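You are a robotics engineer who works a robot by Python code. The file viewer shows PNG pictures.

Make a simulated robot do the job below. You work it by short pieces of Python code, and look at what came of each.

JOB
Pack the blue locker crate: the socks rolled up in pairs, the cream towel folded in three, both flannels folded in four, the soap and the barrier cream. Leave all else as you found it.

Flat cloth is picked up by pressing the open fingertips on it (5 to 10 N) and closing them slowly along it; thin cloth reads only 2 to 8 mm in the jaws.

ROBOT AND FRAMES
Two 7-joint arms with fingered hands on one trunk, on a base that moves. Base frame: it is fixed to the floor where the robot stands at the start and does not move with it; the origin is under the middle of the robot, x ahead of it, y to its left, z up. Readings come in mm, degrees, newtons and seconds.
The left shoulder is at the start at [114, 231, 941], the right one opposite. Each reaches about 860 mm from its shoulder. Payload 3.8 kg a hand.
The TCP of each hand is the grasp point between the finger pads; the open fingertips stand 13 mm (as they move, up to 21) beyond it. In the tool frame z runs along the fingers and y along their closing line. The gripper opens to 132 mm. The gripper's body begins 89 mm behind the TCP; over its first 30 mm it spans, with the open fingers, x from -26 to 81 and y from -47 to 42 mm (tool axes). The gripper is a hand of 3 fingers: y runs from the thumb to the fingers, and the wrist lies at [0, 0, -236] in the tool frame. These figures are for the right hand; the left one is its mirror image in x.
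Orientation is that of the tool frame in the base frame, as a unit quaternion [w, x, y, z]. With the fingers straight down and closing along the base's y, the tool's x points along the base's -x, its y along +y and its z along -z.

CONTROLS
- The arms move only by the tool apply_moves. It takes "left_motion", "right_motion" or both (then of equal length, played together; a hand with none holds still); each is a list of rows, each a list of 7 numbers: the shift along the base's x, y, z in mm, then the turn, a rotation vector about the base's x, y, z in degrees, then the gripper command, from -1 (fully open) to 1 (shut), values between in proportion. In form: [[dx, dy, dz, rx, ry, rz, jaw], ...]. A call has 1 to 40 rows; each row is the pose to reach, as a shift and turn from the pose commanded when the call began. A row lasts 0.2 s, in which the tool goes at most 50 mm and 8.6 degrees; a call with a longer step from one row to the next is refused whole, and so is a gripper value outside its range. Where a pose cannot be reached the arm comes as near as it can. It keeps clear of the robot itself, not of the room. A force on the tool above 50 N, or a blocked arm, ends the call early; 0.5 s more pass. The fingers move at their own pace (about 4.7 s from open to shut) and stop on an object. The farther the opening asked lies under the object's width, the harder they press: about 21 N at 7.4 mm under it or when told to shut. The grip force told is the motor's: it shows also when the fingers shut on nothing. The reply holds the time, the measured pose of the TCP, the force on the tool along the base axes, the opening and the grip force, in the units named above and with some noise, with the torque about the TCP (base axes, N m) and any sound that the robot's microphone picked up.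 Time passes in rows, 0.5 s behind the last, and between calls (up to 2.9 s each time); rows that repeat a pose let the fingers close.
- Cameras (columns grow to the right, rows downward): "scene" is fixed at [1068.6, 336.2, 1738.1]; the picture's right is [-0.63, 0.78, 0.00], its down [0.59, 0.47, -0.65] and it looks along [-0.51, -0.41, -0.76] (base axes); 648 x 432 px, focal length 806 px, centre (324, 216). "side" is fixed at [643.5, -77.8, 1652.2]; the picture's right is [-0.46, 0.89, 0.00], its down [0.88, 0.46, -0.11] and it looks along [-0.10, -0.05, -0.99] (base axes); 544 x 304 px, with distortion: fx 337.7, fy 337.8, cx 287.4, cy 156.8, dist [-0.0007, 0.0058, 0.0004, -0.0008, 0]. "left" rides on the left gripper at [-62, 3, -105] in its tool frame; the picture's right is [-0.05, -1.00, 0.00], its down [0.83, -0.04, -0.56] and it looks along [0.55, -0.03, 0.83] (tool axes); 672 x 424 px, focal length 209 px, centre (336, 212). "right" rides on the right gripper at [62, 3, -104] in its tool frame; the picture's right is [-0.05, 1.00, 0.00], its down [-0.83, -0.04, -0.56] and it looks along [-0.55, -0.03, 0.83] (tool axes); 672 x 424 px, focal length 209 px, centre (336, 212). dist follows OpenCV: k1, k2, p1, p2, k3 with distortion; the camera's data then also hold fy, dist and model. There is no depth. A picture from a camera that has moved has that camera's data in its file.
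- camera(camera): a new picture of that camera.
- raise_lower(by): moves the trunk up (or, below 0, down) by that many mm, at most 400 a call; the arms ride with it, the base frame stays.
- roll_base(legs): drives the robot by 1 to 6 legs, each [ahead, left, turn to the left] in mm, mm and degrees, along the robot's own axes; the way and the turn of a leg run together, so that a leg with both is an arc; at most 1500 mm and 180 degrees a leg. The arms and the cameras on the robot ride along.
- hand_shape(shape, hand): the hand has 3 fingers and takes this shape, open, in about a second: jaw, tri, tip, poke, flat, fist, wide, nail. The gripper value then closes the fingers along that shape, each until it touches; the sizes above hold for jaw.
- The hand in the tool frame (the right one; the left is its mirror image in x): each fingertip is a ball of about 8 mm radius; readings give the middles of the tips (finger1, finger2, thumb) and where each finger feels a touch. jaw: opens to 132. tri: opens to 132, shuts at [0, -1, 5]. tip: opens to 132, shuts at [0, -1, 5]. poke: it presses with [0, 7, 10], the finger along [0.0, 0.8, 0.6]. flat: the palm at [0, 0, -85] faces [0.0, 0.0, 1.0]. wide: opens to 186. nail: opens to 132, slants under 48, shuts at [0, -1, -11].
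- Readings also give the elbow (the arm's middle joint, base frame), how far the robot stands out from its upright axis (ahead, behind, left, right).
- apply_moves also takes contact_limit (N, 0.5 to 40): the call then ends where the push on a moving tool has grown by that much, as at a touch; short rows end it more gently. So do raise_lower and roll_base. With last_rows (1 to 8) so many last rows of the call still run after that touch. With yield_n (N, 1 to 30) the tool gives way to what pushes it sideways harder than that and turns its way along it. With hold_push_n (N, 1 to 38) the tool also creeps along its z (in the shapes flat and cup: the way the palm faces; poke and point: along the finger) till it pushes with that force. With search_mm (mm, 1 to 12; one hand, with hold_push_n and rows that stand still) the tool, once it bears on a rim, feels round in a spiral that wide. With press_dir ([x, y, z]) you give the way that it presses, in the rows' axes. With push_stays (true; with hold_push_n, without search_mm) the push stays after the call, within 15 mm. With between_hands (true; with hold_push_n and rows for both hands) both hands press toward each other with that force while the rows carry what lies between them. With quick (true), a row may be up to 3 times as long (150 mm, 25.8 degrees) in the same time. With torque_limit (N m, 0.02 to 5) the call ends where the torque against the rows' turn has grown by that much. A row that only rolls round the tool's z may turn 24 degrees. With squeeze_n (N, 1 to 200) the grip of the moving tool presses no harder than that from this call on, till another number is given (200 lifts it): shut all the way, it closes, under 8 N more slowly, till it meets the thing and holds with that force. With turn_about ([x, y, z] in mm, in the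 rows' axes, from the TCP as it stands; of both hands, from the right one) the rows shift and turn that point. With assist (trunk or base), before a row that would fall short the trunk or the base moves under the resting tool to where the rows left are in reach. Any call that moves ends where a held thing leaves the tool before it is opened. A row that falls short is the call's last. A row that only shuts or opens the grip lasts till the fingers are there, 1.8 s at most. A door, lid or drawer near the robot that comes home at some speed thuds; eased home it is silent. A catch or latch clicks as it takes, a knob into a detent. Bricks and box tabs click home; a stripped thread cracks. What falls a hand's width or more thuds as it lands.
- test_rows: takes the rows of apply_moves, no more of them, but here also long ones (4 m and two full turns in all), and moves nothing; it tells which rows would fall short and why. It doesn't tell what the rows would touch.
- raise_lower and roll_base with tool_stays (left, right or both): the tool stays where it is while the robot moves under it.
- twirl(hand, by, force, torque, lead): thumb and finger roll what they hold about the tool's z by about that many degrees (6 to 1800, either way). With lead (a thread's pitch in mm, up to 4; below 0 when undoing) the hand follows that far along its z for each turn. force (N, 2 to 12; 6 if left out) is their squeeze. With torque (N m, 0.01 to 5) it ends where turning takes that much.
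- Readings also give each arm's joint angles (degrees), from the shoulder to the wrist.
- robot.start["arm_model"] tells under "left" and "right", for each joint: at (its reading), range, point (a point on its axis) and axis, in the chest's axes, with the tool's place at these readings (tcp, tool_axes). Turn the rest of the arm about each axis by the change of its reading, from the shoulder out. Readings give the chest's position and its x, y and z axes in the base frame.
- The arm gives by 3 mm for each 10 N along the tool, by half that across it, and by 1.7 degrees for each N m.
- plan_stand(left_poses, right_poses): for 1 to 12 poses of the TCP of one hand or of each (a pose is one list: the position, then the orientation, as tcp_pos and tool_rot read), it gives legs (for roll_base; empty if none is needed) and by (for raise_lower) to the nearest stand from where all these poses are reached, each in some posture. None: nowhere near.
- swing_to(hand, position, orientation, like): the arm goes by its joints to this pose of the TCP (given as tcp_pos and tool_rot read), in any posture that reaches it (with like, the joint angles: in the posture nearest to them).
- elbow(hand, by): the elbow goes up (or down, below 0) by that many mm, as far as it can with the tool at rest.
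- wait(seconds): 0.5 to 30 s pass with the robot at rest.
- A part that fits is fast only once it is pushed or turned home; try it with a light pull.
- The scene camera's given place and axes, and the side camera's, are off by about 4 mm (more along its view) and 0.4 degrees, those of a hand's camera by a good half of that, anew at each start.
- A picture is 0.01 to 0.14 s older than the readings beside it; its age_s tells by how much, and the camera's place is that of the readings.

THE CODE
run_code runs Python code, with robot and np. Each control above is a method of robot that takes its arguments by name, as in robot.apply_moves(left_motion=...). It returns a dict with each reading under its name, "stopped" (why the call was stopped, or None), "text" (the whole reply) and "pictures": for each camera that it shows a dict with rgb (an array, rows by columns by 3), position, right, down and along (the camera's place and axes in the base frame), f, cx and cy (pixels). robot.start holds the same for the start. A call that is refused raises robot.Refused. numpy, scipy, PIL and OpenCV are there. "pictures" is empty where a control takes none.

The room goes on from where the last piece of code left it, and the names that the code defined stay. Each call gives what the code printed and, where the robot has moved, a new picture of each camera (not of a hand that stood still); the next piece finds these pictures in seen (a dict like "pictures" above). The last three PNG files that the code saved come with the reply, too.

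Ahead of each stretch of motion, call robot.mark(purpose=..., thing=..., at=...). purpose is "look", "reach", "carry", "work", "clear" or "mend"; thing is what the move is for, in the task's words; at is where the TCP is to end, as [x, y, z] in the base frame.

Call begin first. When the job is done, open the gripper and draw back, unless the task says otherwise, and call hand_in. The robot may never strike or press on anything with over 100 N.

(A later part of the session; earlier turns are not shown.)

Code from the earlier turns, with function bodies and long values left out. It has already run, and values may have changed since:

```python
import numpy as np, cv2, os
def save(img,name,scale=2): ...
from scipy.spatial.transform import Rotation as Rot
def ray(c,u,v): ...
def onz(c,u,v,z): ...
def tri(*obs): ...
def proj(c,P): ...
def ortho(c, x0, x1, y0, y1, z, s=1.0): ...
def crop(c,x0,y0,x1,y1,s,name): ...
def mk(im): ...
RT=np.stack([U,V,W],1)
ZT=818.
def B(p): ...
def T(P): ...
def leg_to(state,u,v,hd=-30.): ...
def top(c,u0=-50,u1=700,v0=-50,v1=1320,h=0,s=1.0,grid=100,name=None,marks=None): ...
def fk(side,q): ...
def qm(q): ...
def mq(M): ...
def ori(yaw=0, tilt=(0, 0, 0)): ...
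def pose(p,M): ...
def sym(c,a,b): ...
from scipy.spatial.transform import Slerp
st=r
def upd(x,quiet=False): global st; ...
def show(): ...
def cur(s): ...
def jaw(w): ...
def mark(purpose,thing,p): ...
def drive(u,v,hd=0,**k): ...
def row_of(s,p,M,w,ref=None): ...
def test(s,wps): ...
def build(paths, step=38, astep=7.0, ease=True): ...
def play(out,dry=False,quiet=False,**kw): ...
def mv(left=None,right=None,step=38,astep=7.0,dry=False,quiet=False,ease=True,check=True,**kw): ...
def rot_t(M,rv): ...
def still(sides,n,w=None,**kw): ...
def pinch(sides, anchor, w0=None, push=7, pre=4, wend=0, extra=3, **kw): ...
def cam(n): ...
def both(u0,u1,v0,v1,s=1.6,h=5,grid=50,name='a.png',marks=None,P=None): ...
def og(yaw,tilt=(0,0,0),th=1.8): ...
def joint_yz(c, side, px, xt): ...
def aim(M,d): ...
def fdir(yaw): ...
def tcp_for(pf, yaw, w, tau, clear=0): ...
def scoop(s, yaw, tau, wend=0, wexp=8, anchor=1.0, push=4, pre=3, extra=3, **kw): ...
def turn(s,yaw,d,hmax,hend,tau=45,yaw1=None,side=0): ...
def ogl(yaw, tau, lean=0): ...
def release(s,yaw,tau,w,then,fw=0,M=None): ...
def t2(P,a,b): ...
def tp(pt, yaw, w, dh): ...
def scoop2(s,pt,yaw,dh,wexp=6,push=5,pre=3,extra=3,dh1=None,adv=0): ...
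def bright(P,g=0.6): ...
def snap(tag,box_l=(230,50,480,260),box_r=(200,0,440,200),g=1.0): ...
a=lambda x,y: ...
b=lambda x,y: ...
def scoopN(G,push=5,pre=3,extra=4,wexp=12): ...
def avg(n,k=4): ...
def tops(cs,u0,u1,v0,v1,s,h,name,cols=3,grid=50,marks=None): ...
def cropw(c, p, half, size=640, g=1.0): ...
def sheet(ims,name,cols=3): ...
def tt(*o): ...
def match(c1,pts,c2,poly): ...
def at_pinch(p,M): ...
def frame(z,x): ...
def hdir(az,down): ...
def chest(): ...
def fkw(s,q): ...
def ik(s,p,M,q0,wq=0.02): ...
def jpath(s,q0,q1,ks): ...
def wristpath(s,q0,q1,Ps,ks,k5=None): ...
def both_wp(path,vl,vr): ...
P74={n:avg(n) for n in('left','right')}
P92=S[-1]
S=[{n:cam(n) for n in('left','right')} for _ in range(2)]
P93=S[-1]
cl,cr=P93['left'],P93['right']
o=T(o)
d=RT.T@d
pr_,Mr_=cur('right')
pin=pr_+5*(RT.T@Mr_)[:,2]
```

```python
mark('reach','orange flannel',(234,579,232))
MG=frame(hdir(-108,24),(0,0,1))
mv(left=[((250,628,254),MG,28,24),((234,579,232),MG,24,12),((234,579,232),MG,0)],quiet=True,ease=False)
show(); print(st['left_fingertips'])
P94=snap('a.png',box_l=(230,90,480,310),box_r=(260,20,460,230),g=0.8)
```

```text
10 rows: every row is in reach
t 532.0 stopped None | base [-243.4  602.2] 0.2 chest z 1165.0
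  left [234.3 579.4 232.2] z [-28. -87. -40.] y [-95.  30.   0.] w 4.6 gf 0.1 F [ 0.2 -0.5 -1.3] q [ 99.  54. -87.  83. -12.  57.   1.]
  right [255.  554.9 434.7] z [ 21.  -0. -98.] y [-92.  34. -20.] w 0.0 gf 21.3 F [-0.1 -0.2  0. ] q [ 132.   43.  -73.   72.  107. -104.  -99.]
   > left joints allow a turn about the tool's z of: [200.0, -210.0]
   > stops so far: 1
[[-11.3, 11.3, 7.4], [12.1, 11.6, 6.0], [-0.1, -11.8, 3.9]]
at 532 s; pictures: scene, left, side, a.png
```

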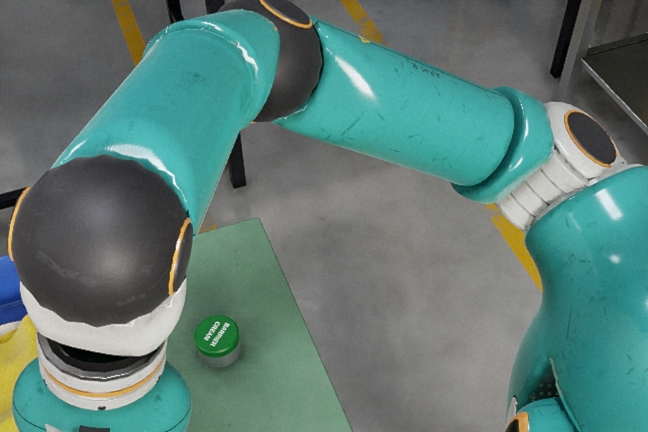

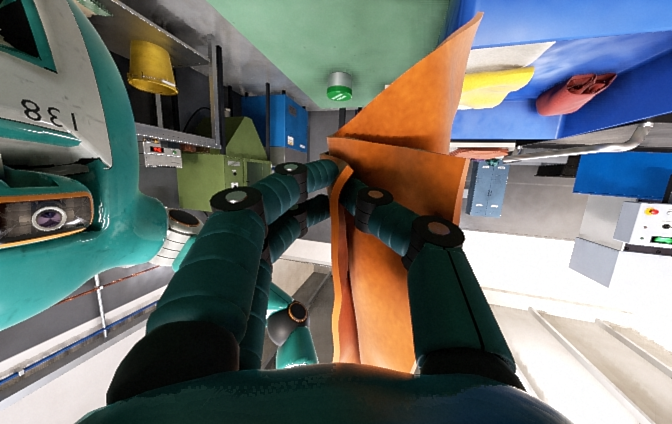

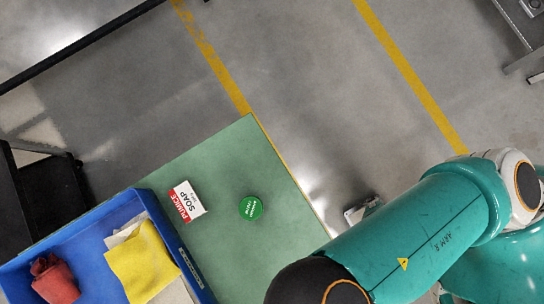

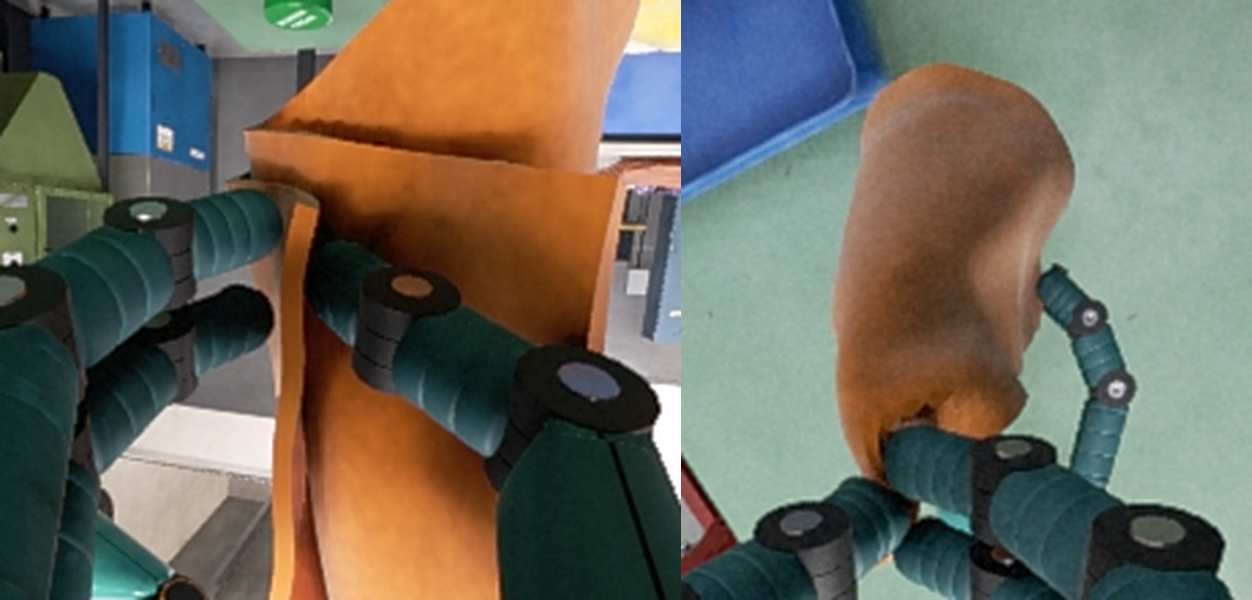

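```python
still(['left'],2)
print(st['left_fingertips'])
assert st['left_gripper_force']>12
mark('work','orange flannel',(400,535,300))
ML=ori(90,(0,-22,0)); sl=Slerp([0,1],Rot.from_matrix([MG,ML]))
mv(left=[((275,632,238),sl(0.3).as_matrix(),0),((338,702,262),sl(0.66).as_matrix(),0),((400,740,300),ML,0)],
   right=[((300,545,400),ori(15,(0,-15,0)),0),((350,538,350),ori(-40,(0,-19,0)),0),((400,535,300),og(-90,th=22),0)],astep=7.5)
upd(robot.wait(seconds=1.0),quiet=True)
print(st['left_fingertips'],st['right_fingertips'])
P95=snap('a.png',box_l=(230,60,500,380),box_r=(170,0,440,280),g=0.8)
```

```text
t 534.4 stopped None | base [-243.4  602.2] 0.2 chest z 1165.0
  left [234.3 579.2 232.3] z [-28. -87. -40.] y [-95.  30.   0.] w 0.0 gf 20.7 F [ 0.1 -0.6 -1.1] q [ 99.  54. -87.  83. -12.  57.   1.]
  right [255.  554.9 434.7] z [ 21.  -0. -98.] y [-92.  34. -20.] w 0.0 gf 21.4 F [-0.3 -0.2  0. ] q [ 132.   43.  -73.   72.  107. -104.  -99.]
   > left joints allow a turn about the tool's z of: [200.0, -210.0]
   > stops so far: 1
[[-12.6, 4.1, 6.4], [11.8, 5.7, 6.0], [-0.8, -6.9, 5.0]]
23 rows: every row is in reach
t 539.6 stopped None | base [-243.4  602.2] 0.2 chest z 1165.5
  left [400.7 739.  299.9] z [ 37.   0. -93.] y [-93.   1. -37.] w 0.0 gf 20.7 F [-0.3 -0.1 -1.5] q [ 138.   43. -124.   68.  -55.   61.   38.]
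  right [400.  534.8 299.2] z [ 38.  -0. -92.] y [92.  0. 38.] w 0.0 gf 21.0 F [-0.4 -0.6  0.3] q [122.  39. -90.  63.  98. -78.  50.]
   > left joints allow a turn about the tool's z of: [210.0, -140.0]
   > right joints allow a turn about the tool's z of: [120.0, -220.0]
   > stops so far: 1
[[-12.6, 4.1, 6.4], [11.8, 5.7, 6.0], [-0.8, -6.9, 5.0]] [[11.5, 4.9, 4.4], [-12.1, 6.4, 5.3], [-0.3, -7.7, 3.7]]
at 541 s; pictures: scene, right, left, side, a.png
```

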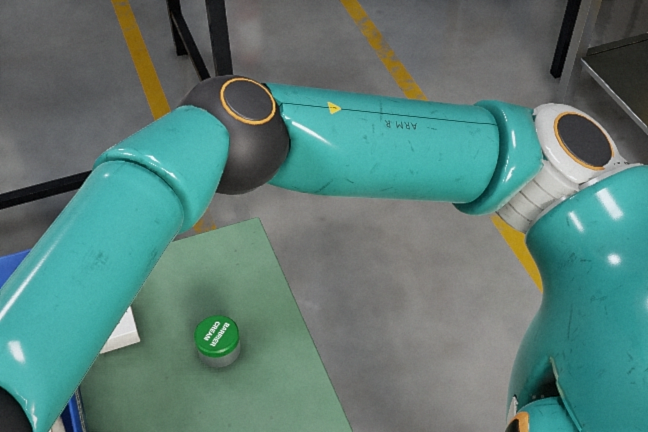

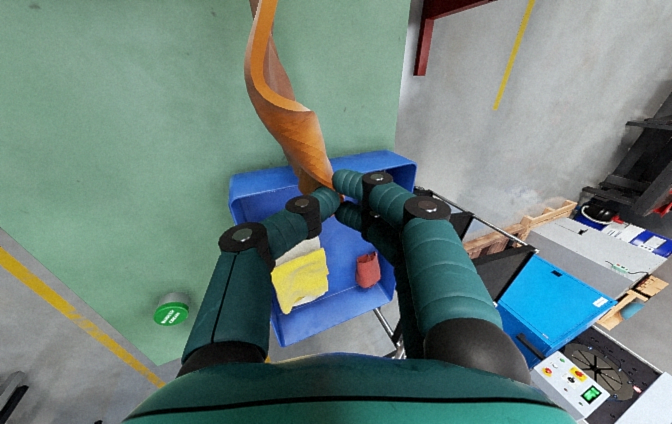

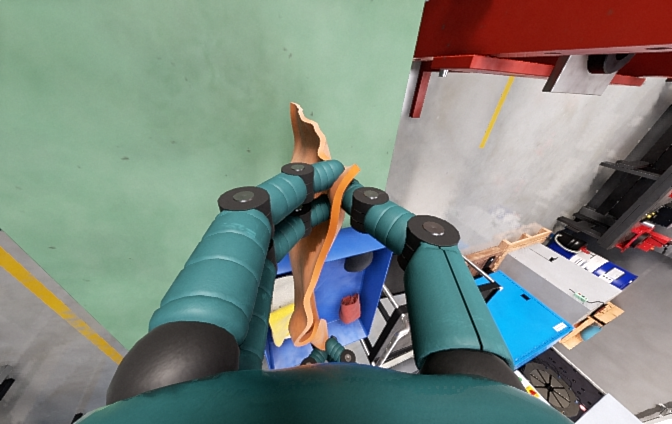

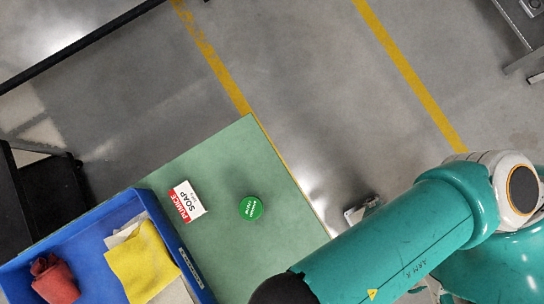

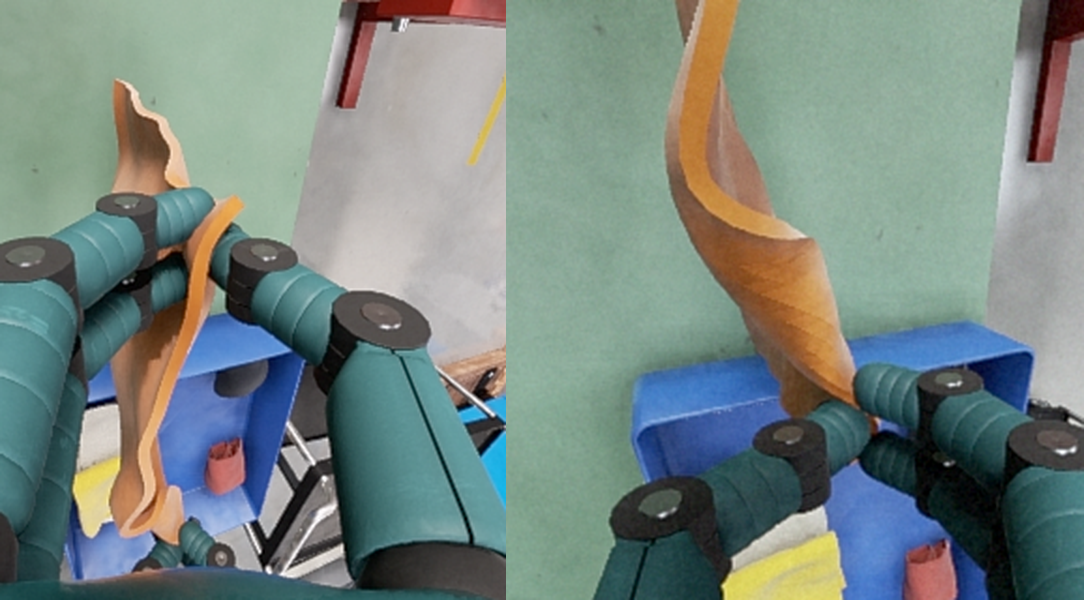

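```python
mark('work','orange flannel',(165,535,108))
path=[(372,236,18),(308,174,12),(236,128,6),(165,108,0)]
mv(left=[((u,752,h),ori(90,(0,-t,0)),0) for u,h,t in path],right=[((u,537,h),og(-90,th=t),0) for u,h,t in path],step=24)
P96={n:avg(n) for n in('left','right')}
both(100,430,470,830,s=2.4,h=6,P=P96,name='b.png');
```

```text
15 rows: every row is in reach
t 544.9 stopped None | base [-243.4  602.2] 0.2 chest z 1165.9
  left [165.  753.2 107.4] z [   0.   -0. -100.] y [-100.   -0.   -0.] w 0.0 gf 21.1 F [-0.3  0.2 -1.4] q [ 130.   56. -126.  116.  -70.   50.   68.]
  right [164.4 537.6 107.8] z [  -1.    0. -100.] y [100.  -0.  -1.] w 0.0 gf 21.0 F [-0.2 -0.3  0. ] q [111.  48. -96. 110. 100. -70.  81.]
   > left joints allow a turn about the tool's z of: [240.0, -120.0]
   > right joints allow a turn about the tool's z of: [90.0, -250.0]
   > stops so far: 1
at 545 s; pictures: scene, right, left, side, b.png
```

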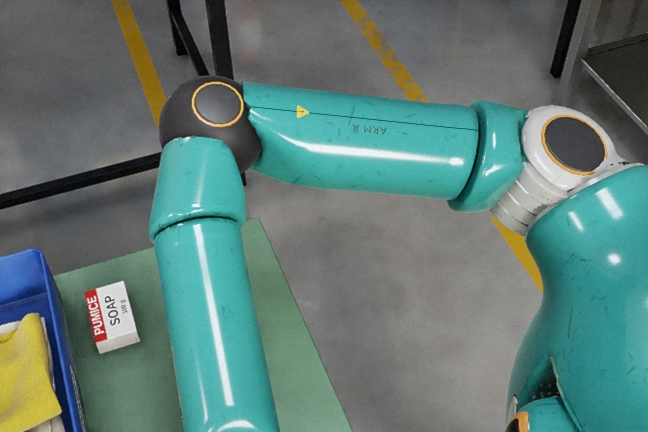

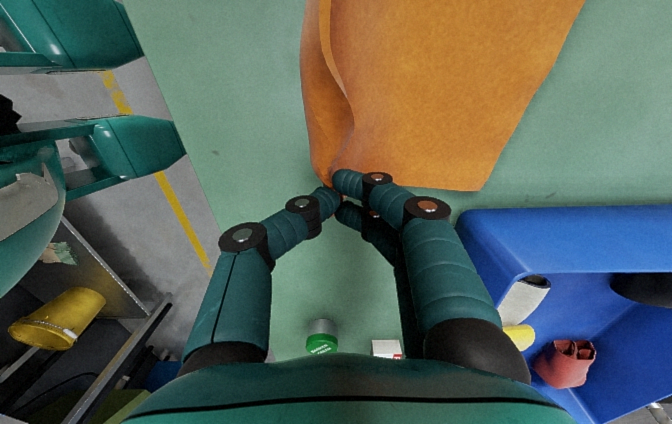

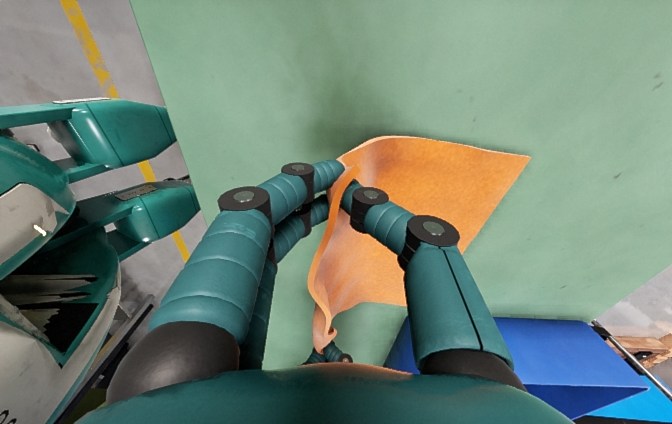

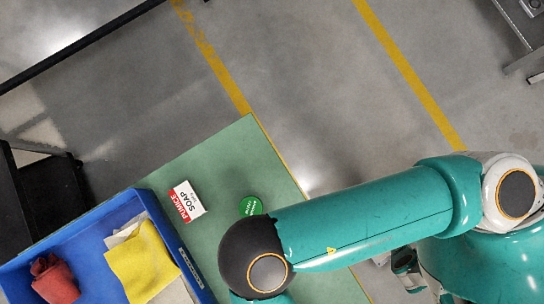

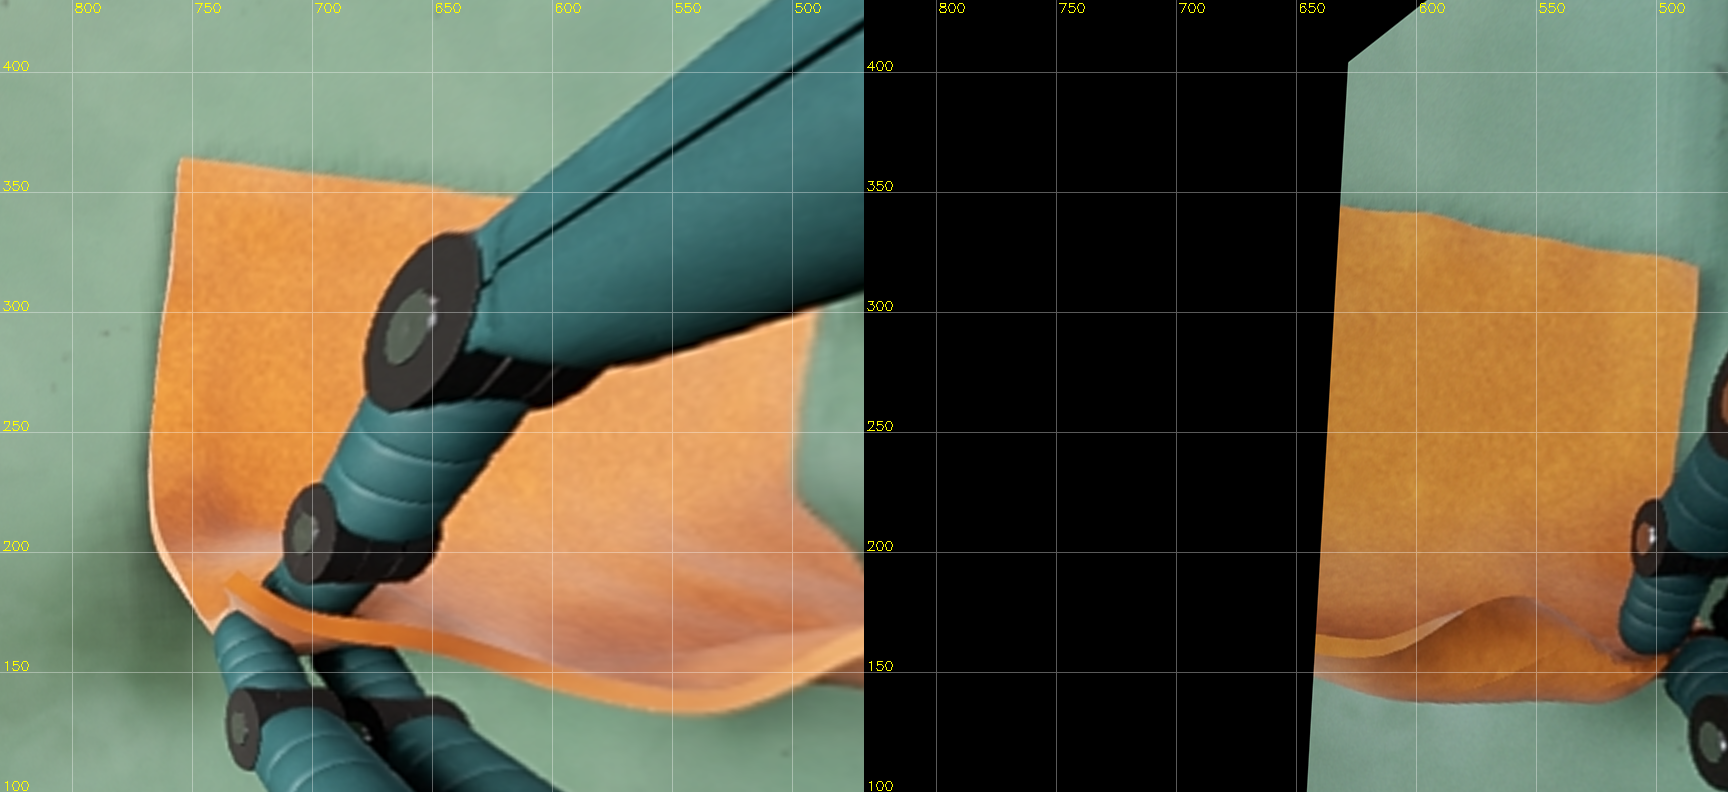

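```python
mark('work','orange flannel',(288,510,27))
drive(-168,592)
Lp=[(285,740,92,85,14),(315,737,58,82,20),(333,736,27,82,22)]
Rp=[(256,519,88,-92,-14),(276,513,56,-93,-20),(288,511,26,-93,-22)]
mv(left=[(p[:3],og(p[3],th=p[4]),0) for p in Lp],right=[(p[:3],og(p[3],th=p[4]),0) for p in Rp],step=16)
P97={n:avg(n) for n in('left','right')}
print(st['left_fingertips'],st['right_fingertips'])
both(160,410,460,810,s=2.6,h=8,P=P97,name='b.png');
```

```text
t 546.5 stopped None | base [-172.5  591.2] -0.4 chest z 1165.7
  left [242.  740.5 107.4] z [   0.    0. -100.] y [-100.   -0.    0.] w 0.0 gf 20.9 F [-0.2  0.2 -1.5] q [ 130.   56. -126.  116.  -70.   50.   68.]
  right [240.8 524.5 106.9] z [  -1.    0. -100.] y [100.  -1.  -1.] w 0.0 gf 21.4 F [-0.4 -0.2  0.2] q [111.  48. -96. 110. 100. -70.  81.]
   > stops so far: 1
9 rows: every row is in reach
t 549.0 stopped None | base [-172.2  591.1] -0.4 chest z 1166.1
  left [332.  735.7  27.6] z [-37.   5. -93.] y [-92.  13.  37.] w 0.0 gf 20.9 F [-0.6 -0.3 -1. ] q [ 106.   34. -115.   60.  -49.   79.   26.]
  right [287.4 510.8  26.7] z [-37.   2. -93.] y [ 93.  -5. -37.] w 0.0 gf 20.7 F [0.  0.4 0.6] q [ 97.  36. -94.  72. 115. -82.  54.]
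   > left joints allow a turn about the tool's z of: [200.0, -160.0]
   > right joints allow a turn about the tool's z of: [140.0, -230.0]
   > stops so far: 1
[[-12.6, 4.1, 6.4], [11.8, 5.7, 6.0], [0.1, -5.2, 4.4]] [[11.5, 4.9, 4.4], [-12.1, 6.4, 5.3], [-0.3, -7.7, 3.7]]
at 549 s; pictures: scene, right, left, side, b.png
```

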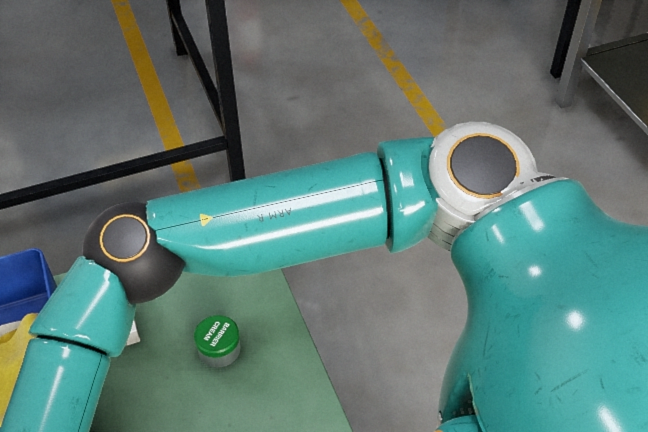

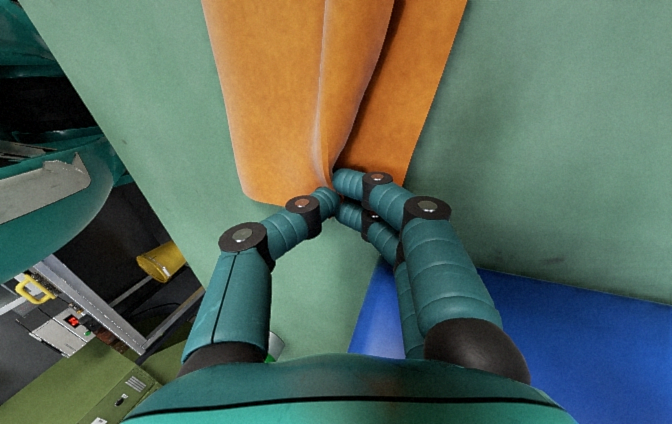

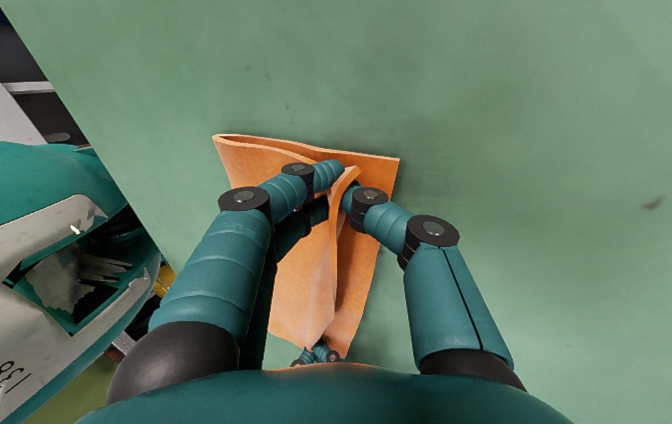

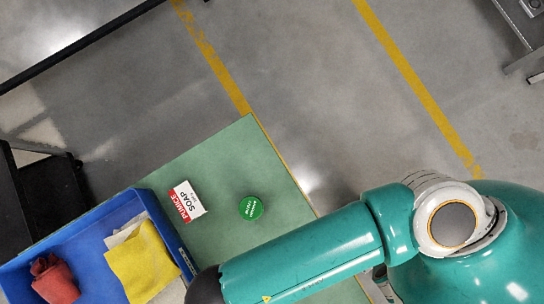

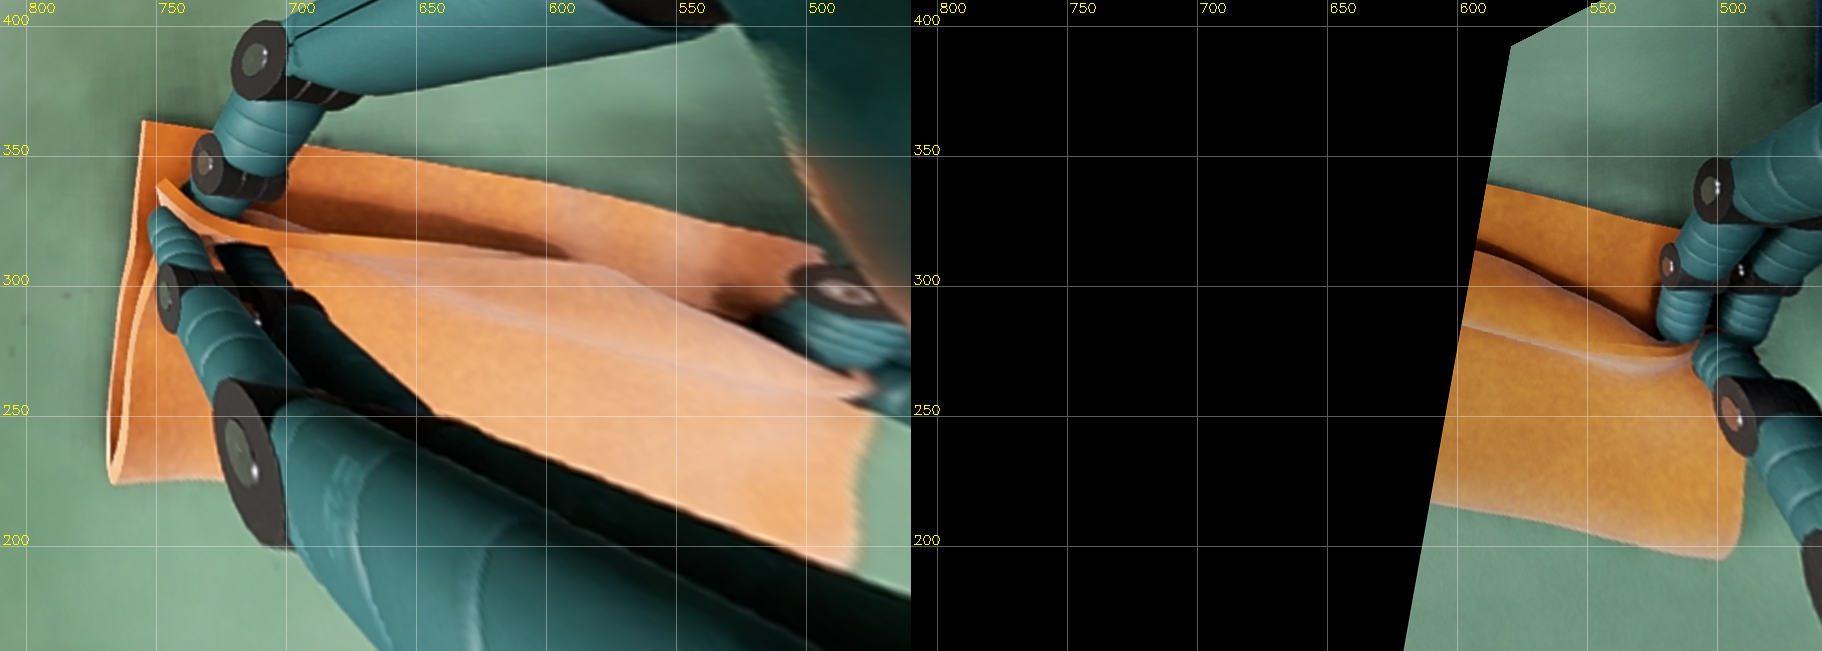

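```python
mark('clear','orange flannel',(320,513,45))
ML,MR=og(82,th=22),og(-93,th=-22)
mv(left=[((337,736,33),ML,28,1.4),((370,733,42),og(82,th=14),28,10)],
   right=[((294,511,31),MR,28,1.4),((322,513,46),og(-92,th=-12),28,10)],ease=False,quiet=True)
mark('reach','orange flannel',(280,630,130))
mv(left=[((372,745,95),og(80,th=6),28),((310,860,190),rot_t(og(80,th=0),(-22,0,0)),28)],right=[((318,530,100),og(-82,th=-4),36),((268,632,135),og(-8),66)])
P98={n:avg(n) for n in('left','right')}
both(160,410,460,810,s=2.6,h=9,P=P98,name='b.png');
```

```text
10 rows: every row is in reach
14 rows: every row is in reach
t 554.8 stopped None | base [-172.2  591.1] -0.4 chest z 1165.8
  left [309.3 859.6 190. ] z [  1. -38. -93.] y [-98.  16.  -7.] w 28.4 gf 0.1 F [-0.1 -0.2 -1.1] q [ 118.   84. -110.   98.  -49.   64.   14.]
  right [268.5 632.1 134.7] z [   1.    4. -100.] y [14. 99.  4.] w 65.5 gf 0.0 F [-0.2 -0.1  0.2] q [110.  32. -86.  91. 101. -77.  -1.]
   > left joints allow a turn about the tool's z of: [190.0, -170.0]
   > right joints allow a turn about the tool's z of: [210.0, -170.0]
   > stops so far: 1
at 555 s; pictures: scene, right, left, side, b.png
```

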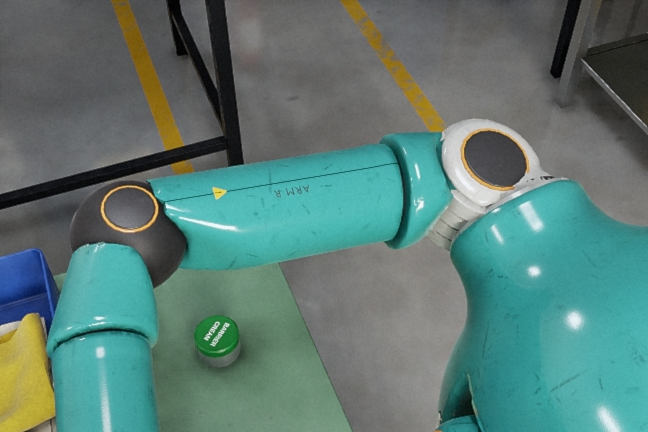

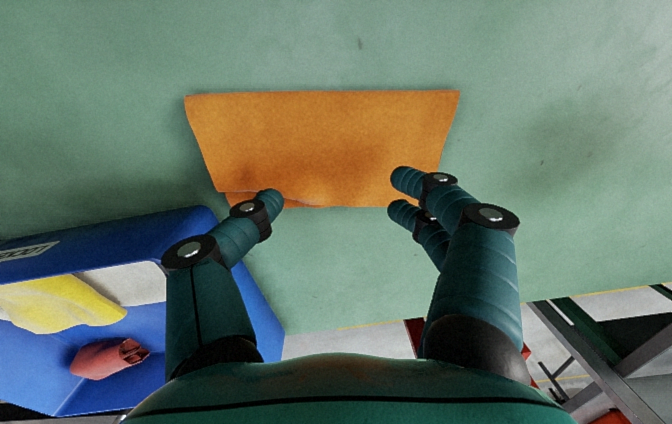

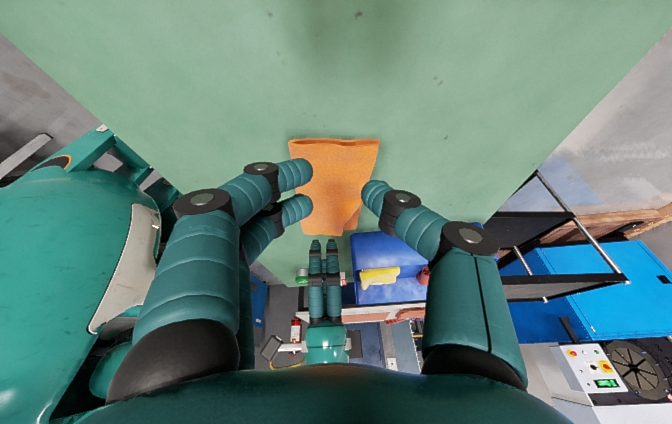

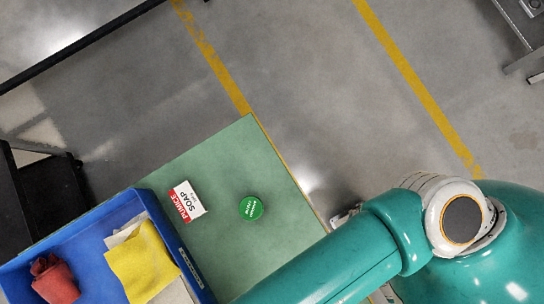

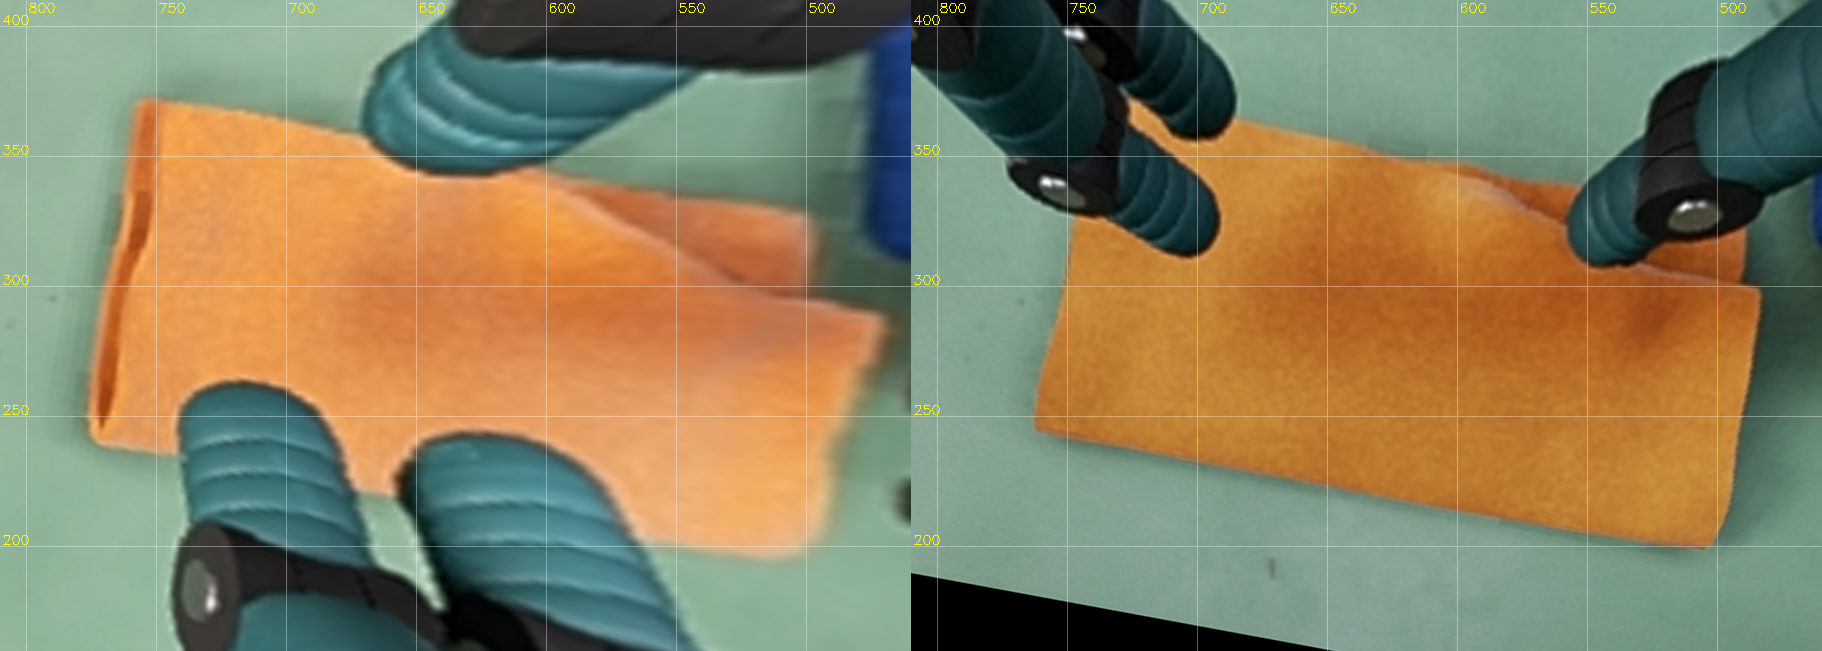

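```python
mark('reach','orange flannel',(279,628,21))
mv(right=[((277,629,58),og(-10),62),((279,628,26),og(-10),62,14)],step=28,quiet=True)
pinch(['right'],{'right':0},push=8,extra=3)
print(st['right_fingertips'])
P99={n:avg(n) for n in('left','right')}
both(160,410,460,810,s=2.6,h=9,P=P99,name='b.png');
```

```text
7 rows: every row is in reach
t 563.6 stopped None | base [-172.2  591.1] -0.4 chest z 1166.4
  left [309.1 859.6 190.3] z [  1. -38. -93.] y [-98.  16.  -7.] w 28.4 gf 0.0 F [-0.3 -0.1 -1.1] q [ 118.   83. -110.   98.  -49.   64.   14.]
  right [279.9 628.6  21.6] z [   1.    4. -100.] y [17. 98.  4.] w 7.5 gf 21.0 F [ 0.7 -0.2  7.8] q [101.  26. -93.  86.  92. -68.  -1.]
   > right joints allow a turn about the tool's z of: [170.0, -170.0]
   > stops so far: 1
[[11.6, 7.1, 5.8], [-11.9, 7.7, 5.1], [-0.9, -15.9, 3.6]]
at 564 s; pictures: scene, right, side, b.png
```

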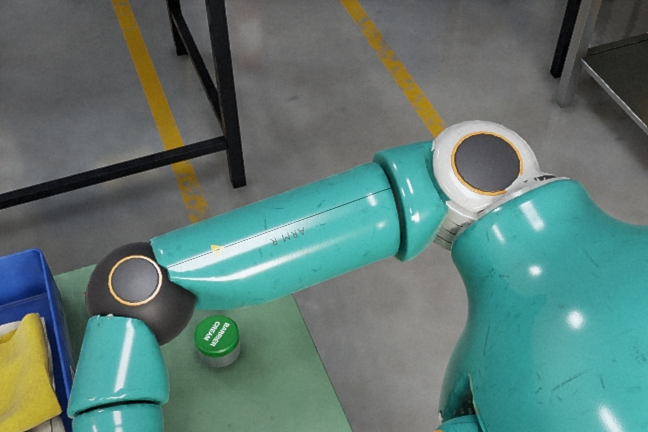

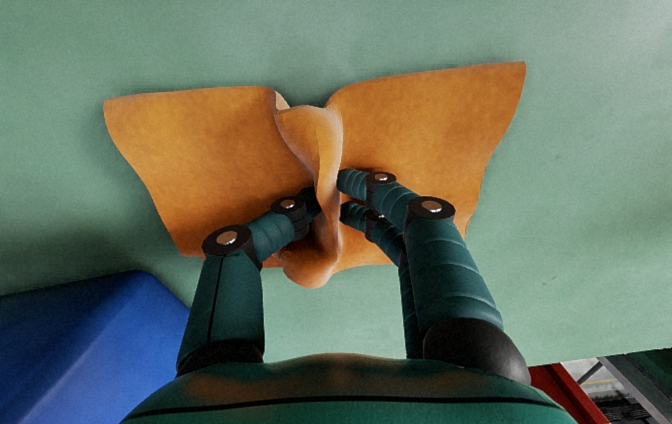

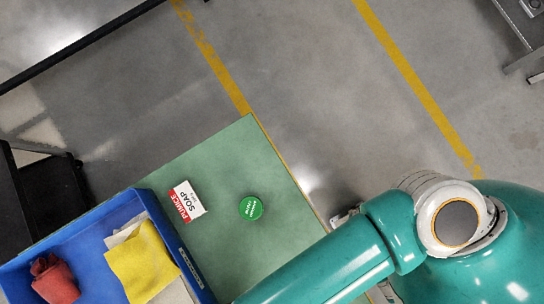

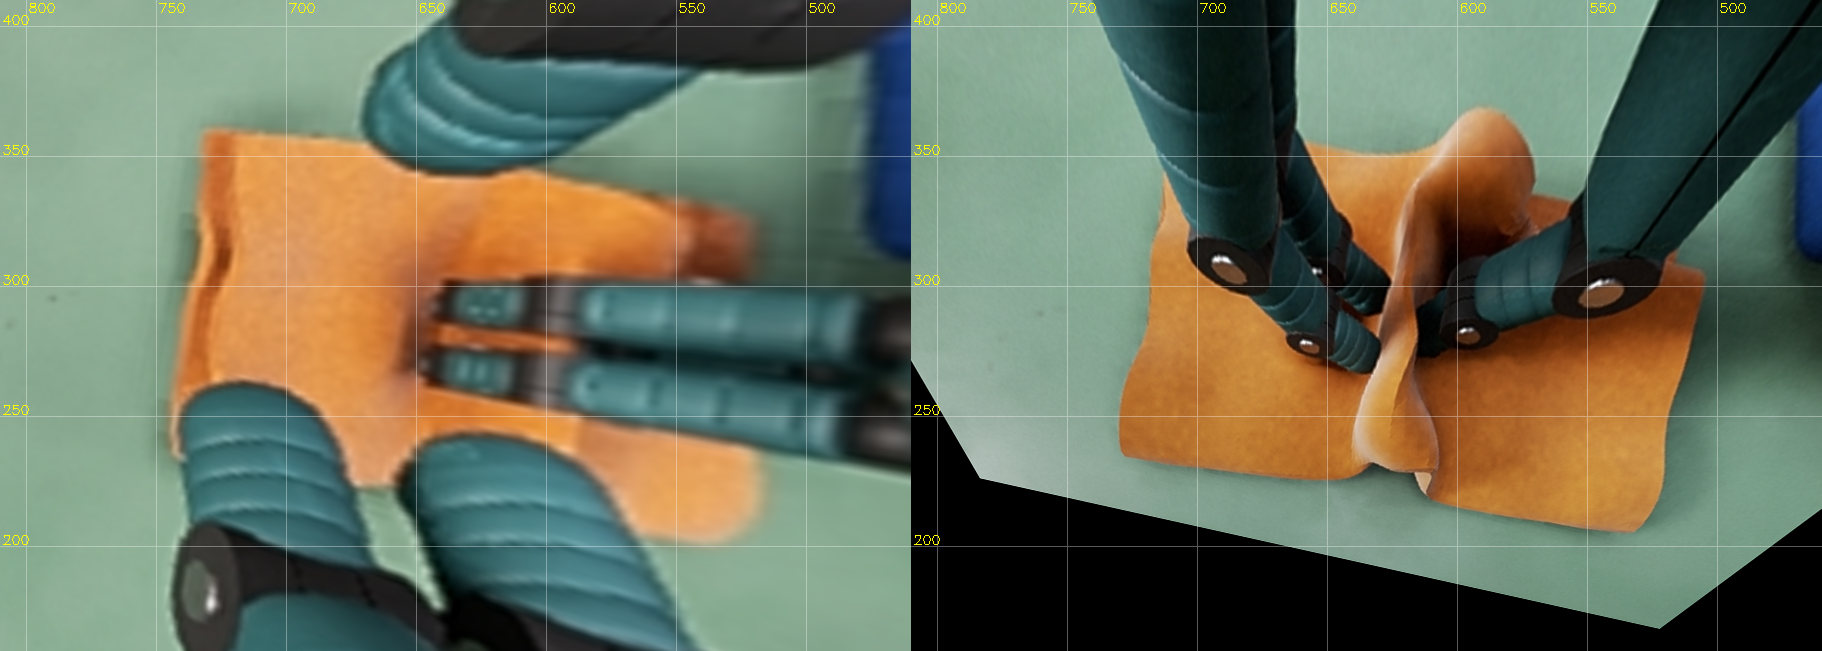

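```python
mark('carry','orange flannel',(335,575,240))
mv(right=[((280,628,70),og(-10),0,14),((286,622,150),og(-7),0,20),((335,575,240),og(0,th=-6),0,22)])
print(st['right_fingertips'])
P100={n:avg(n,3) for n in('left','right')}
sheet([cropw(P100['left'],(340,570,175),110,900),cropw(P100['right'],(335,570,190),90,900,g=0.8)],'a.png',cols=2)
```

```text
14 rows: every row is in reach
t 566.8 stopped None | base [-172.2  591.1] -0.4 chest z 1166.1
  left [309.4 859.9 190.2] z [  1. -38. -93.] y [-98.  16.  -7.] w 28.4 gf 0.0 F [-0.4  0.1 -1. ] q [ 118.   83. -110.   98.  -49.   64.   14.]
  right [333.7 574.  236.9] z [ -0. -11. -99.] y [  0.  99. -11.] w 7.5 gf 20.9 F [-0.5 -0.2 -0.3] q [117.  33. -83.  73. 106. -96. -26.]
   > right joints allow a turn about the tool's z of: [220.0, -140.0]
   > stops so far: 1
[[11.6, 7.1, 5.8], [-11.9, 7.2, 3.6], [0.3, -15.3, 4.8]]
at 568 s; pictures: scene, right, side, a.png
```

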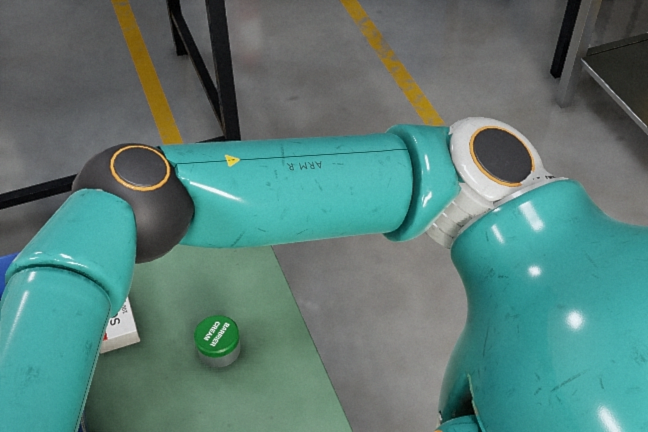

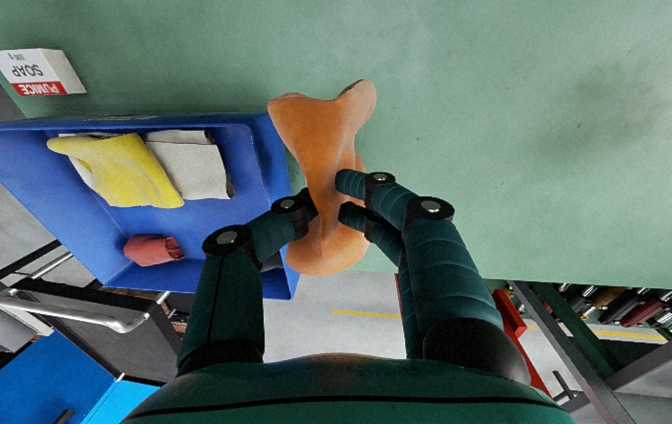

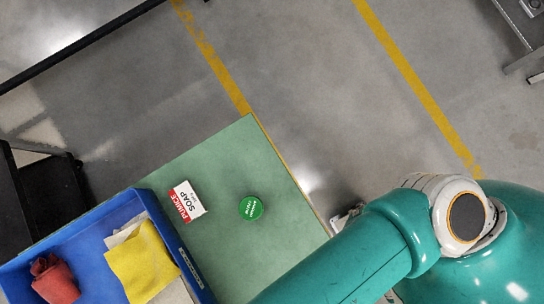

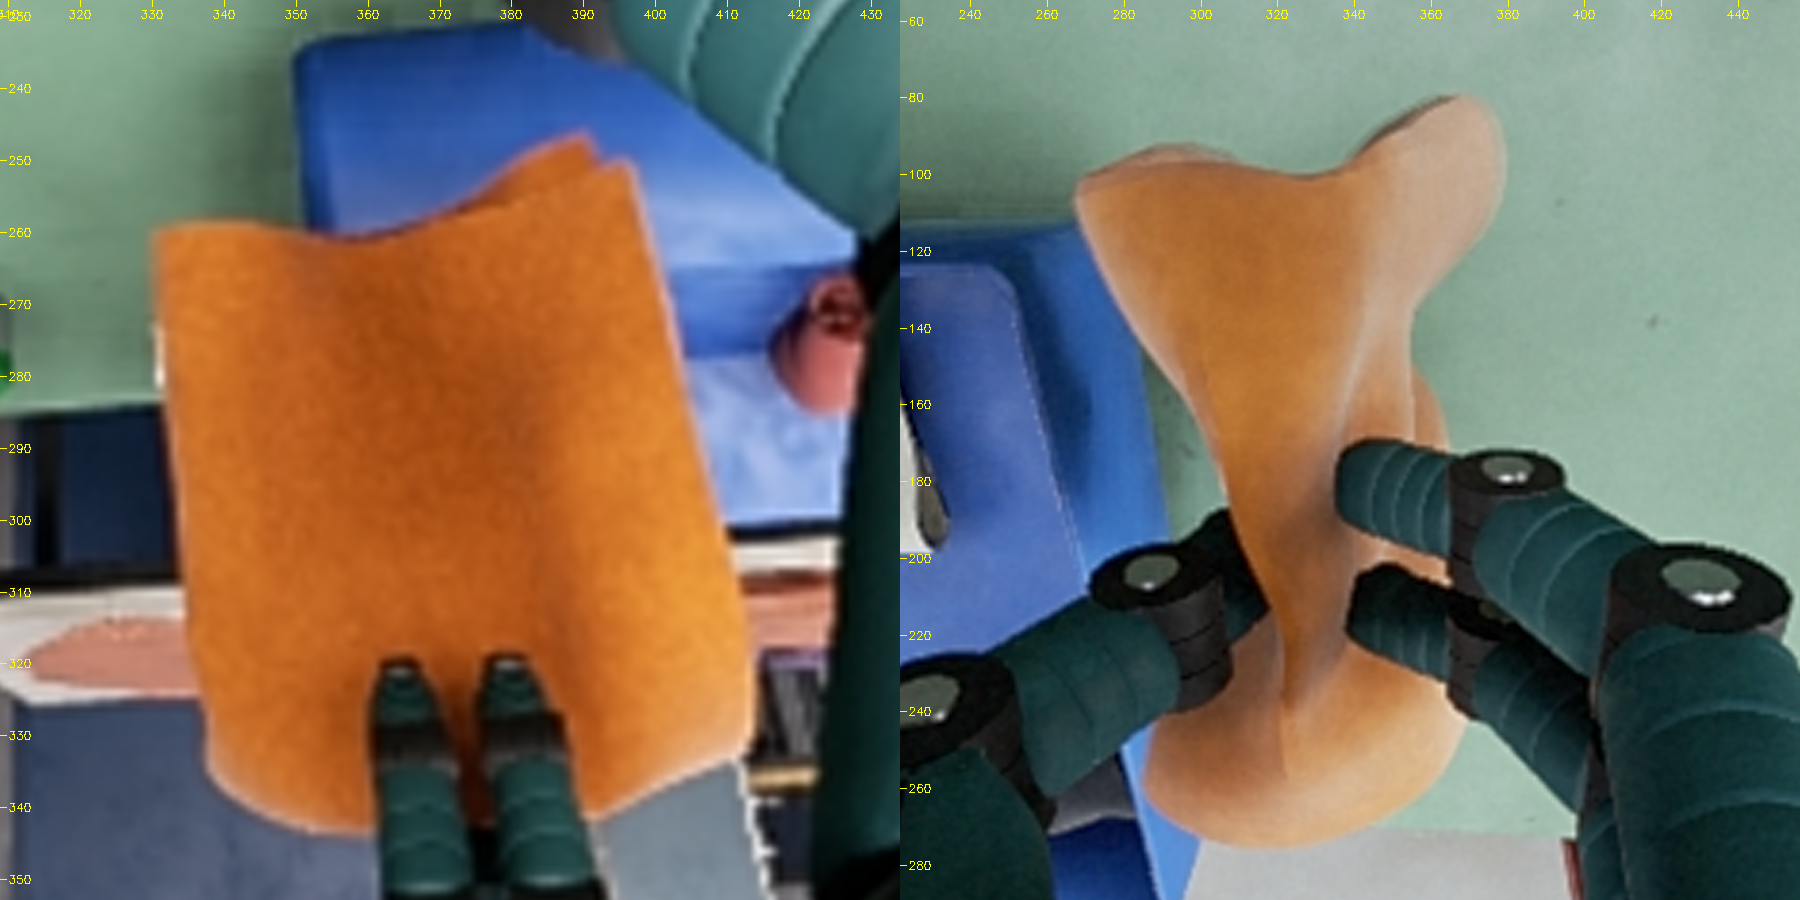

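```python
o=np.array([62,3,-104.]); rt=np.array([-0.05,1,0]); dn=np.array([-0.83,-0.04,-0.56]); al=np.array([-0.55,-0.03,0.83])
for w,px in [(0,(423,206)),(34,(463,210)),(50,(478,212)),(65,(491,214))]:
    d=al+rt*(px[0]-336)/209+dn*(px[1]-212)/209
    print(w,np.round(o+d*(23-o[0])/d[0]))
for w,px in [(0,(245,236)),(34,(210,242)),(65,(189,250))]:
    d=al+rt*(px[0]-336)/209+dn*(px[1]-212)/209
    print('thumb',w,np.round(o+d*(11-o[0])/d[0]))
tops([P100['right']],280,660,0,500,1.8,8,'a.png',cols=1)
for p in [(247,124),(261,132),(275,270)]: pass
print(T(onz(P74['right'],307,190,ZT+95)),T(onz(P74['right'],537,167,ZT+95)))
```

```text
0 [ 23.  31. -44.]
34 [ 23.  42. -47.]
50 [ 23.  46. -49.]
65 [ 23.  50. -50.]
thumb 0 [ 11. -35. -41.]
thumb 34 [ 11. -48. -44.]
thumb 65 [ 11. -54. -48.]
[314.7 454.1  95. ] [638.9 450.3  95. ]
at 568 s; pictures: a.png
```

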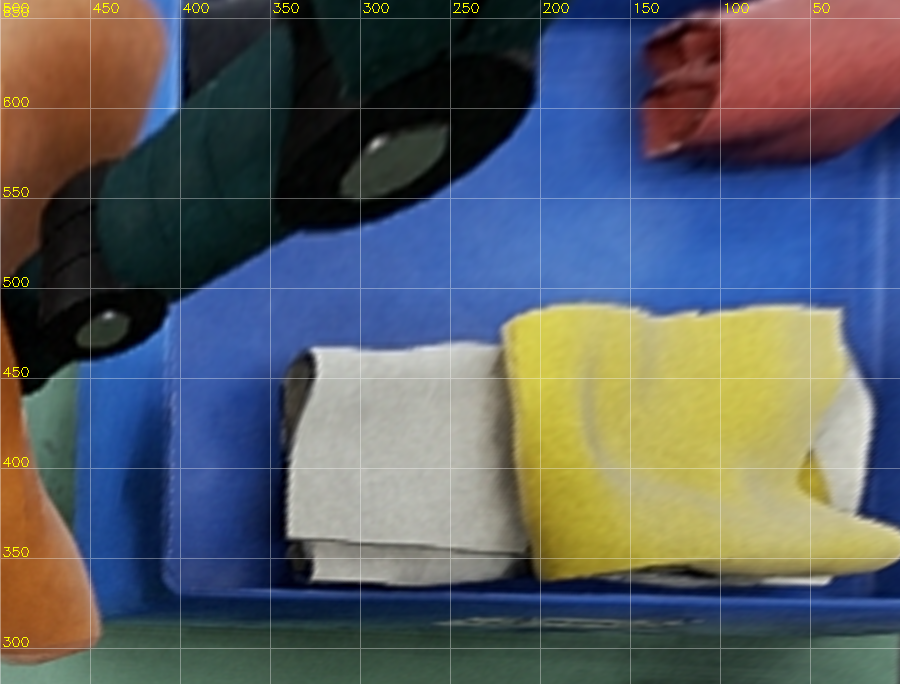

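```python
mark('carry','orange flannel',(388,352,42))
W=[((375,450,250),og(0,th=-18),0),((388,310,215),og(0,th=-34),0),((388,272,170),og(0,th=-40),0,18),((388,274,138),og(0,th=-40),0,14),((388,312,118),og(0,th=-36),0,14),((388,340,84),og(0,th=-29),0,14),((388,352,43),og(0,th=-22),0,12)]
mv(right=W,step=28)
P101={n:avg(n,2) for n in('left','right','side','scene')}
sheet([cropw(P101['side'],(395,280,40),130,640),cropw(P101['right'],(395,310,35),100,640,g=0.8),cropw(P101['scene'],(395,280,40),140,640,g=0.8)],'a.png',cols=3)
```

```text
27 rows: every row is in reach
t 573.7 stopped None | base [-172.2  591.1] -0.4 chest z 1165.9
  left [309.2 860.  190. ] z [  1. -38. -93.] y [-98.  16.  -7.] w 28.4 gf 0.0 F [-0.2 -0.2 -1.2] q [ 119.   83. -112.   98.  -49.   63.   14.]
  right [388.6 351.5  45.1] z [  0. -37. -93.] y [  1.  93. -37.] w 7.0 gf 20.8 F [-0.8 -0.4  7.1] q [ 99.  44. -97.  74.  86. -85. -38.]
   > right joints allow a turn about the tool's z of: [210.0, -130.0]
   > stops so far: 1
at 574 s; pictures: scene, right, side, a.png
```

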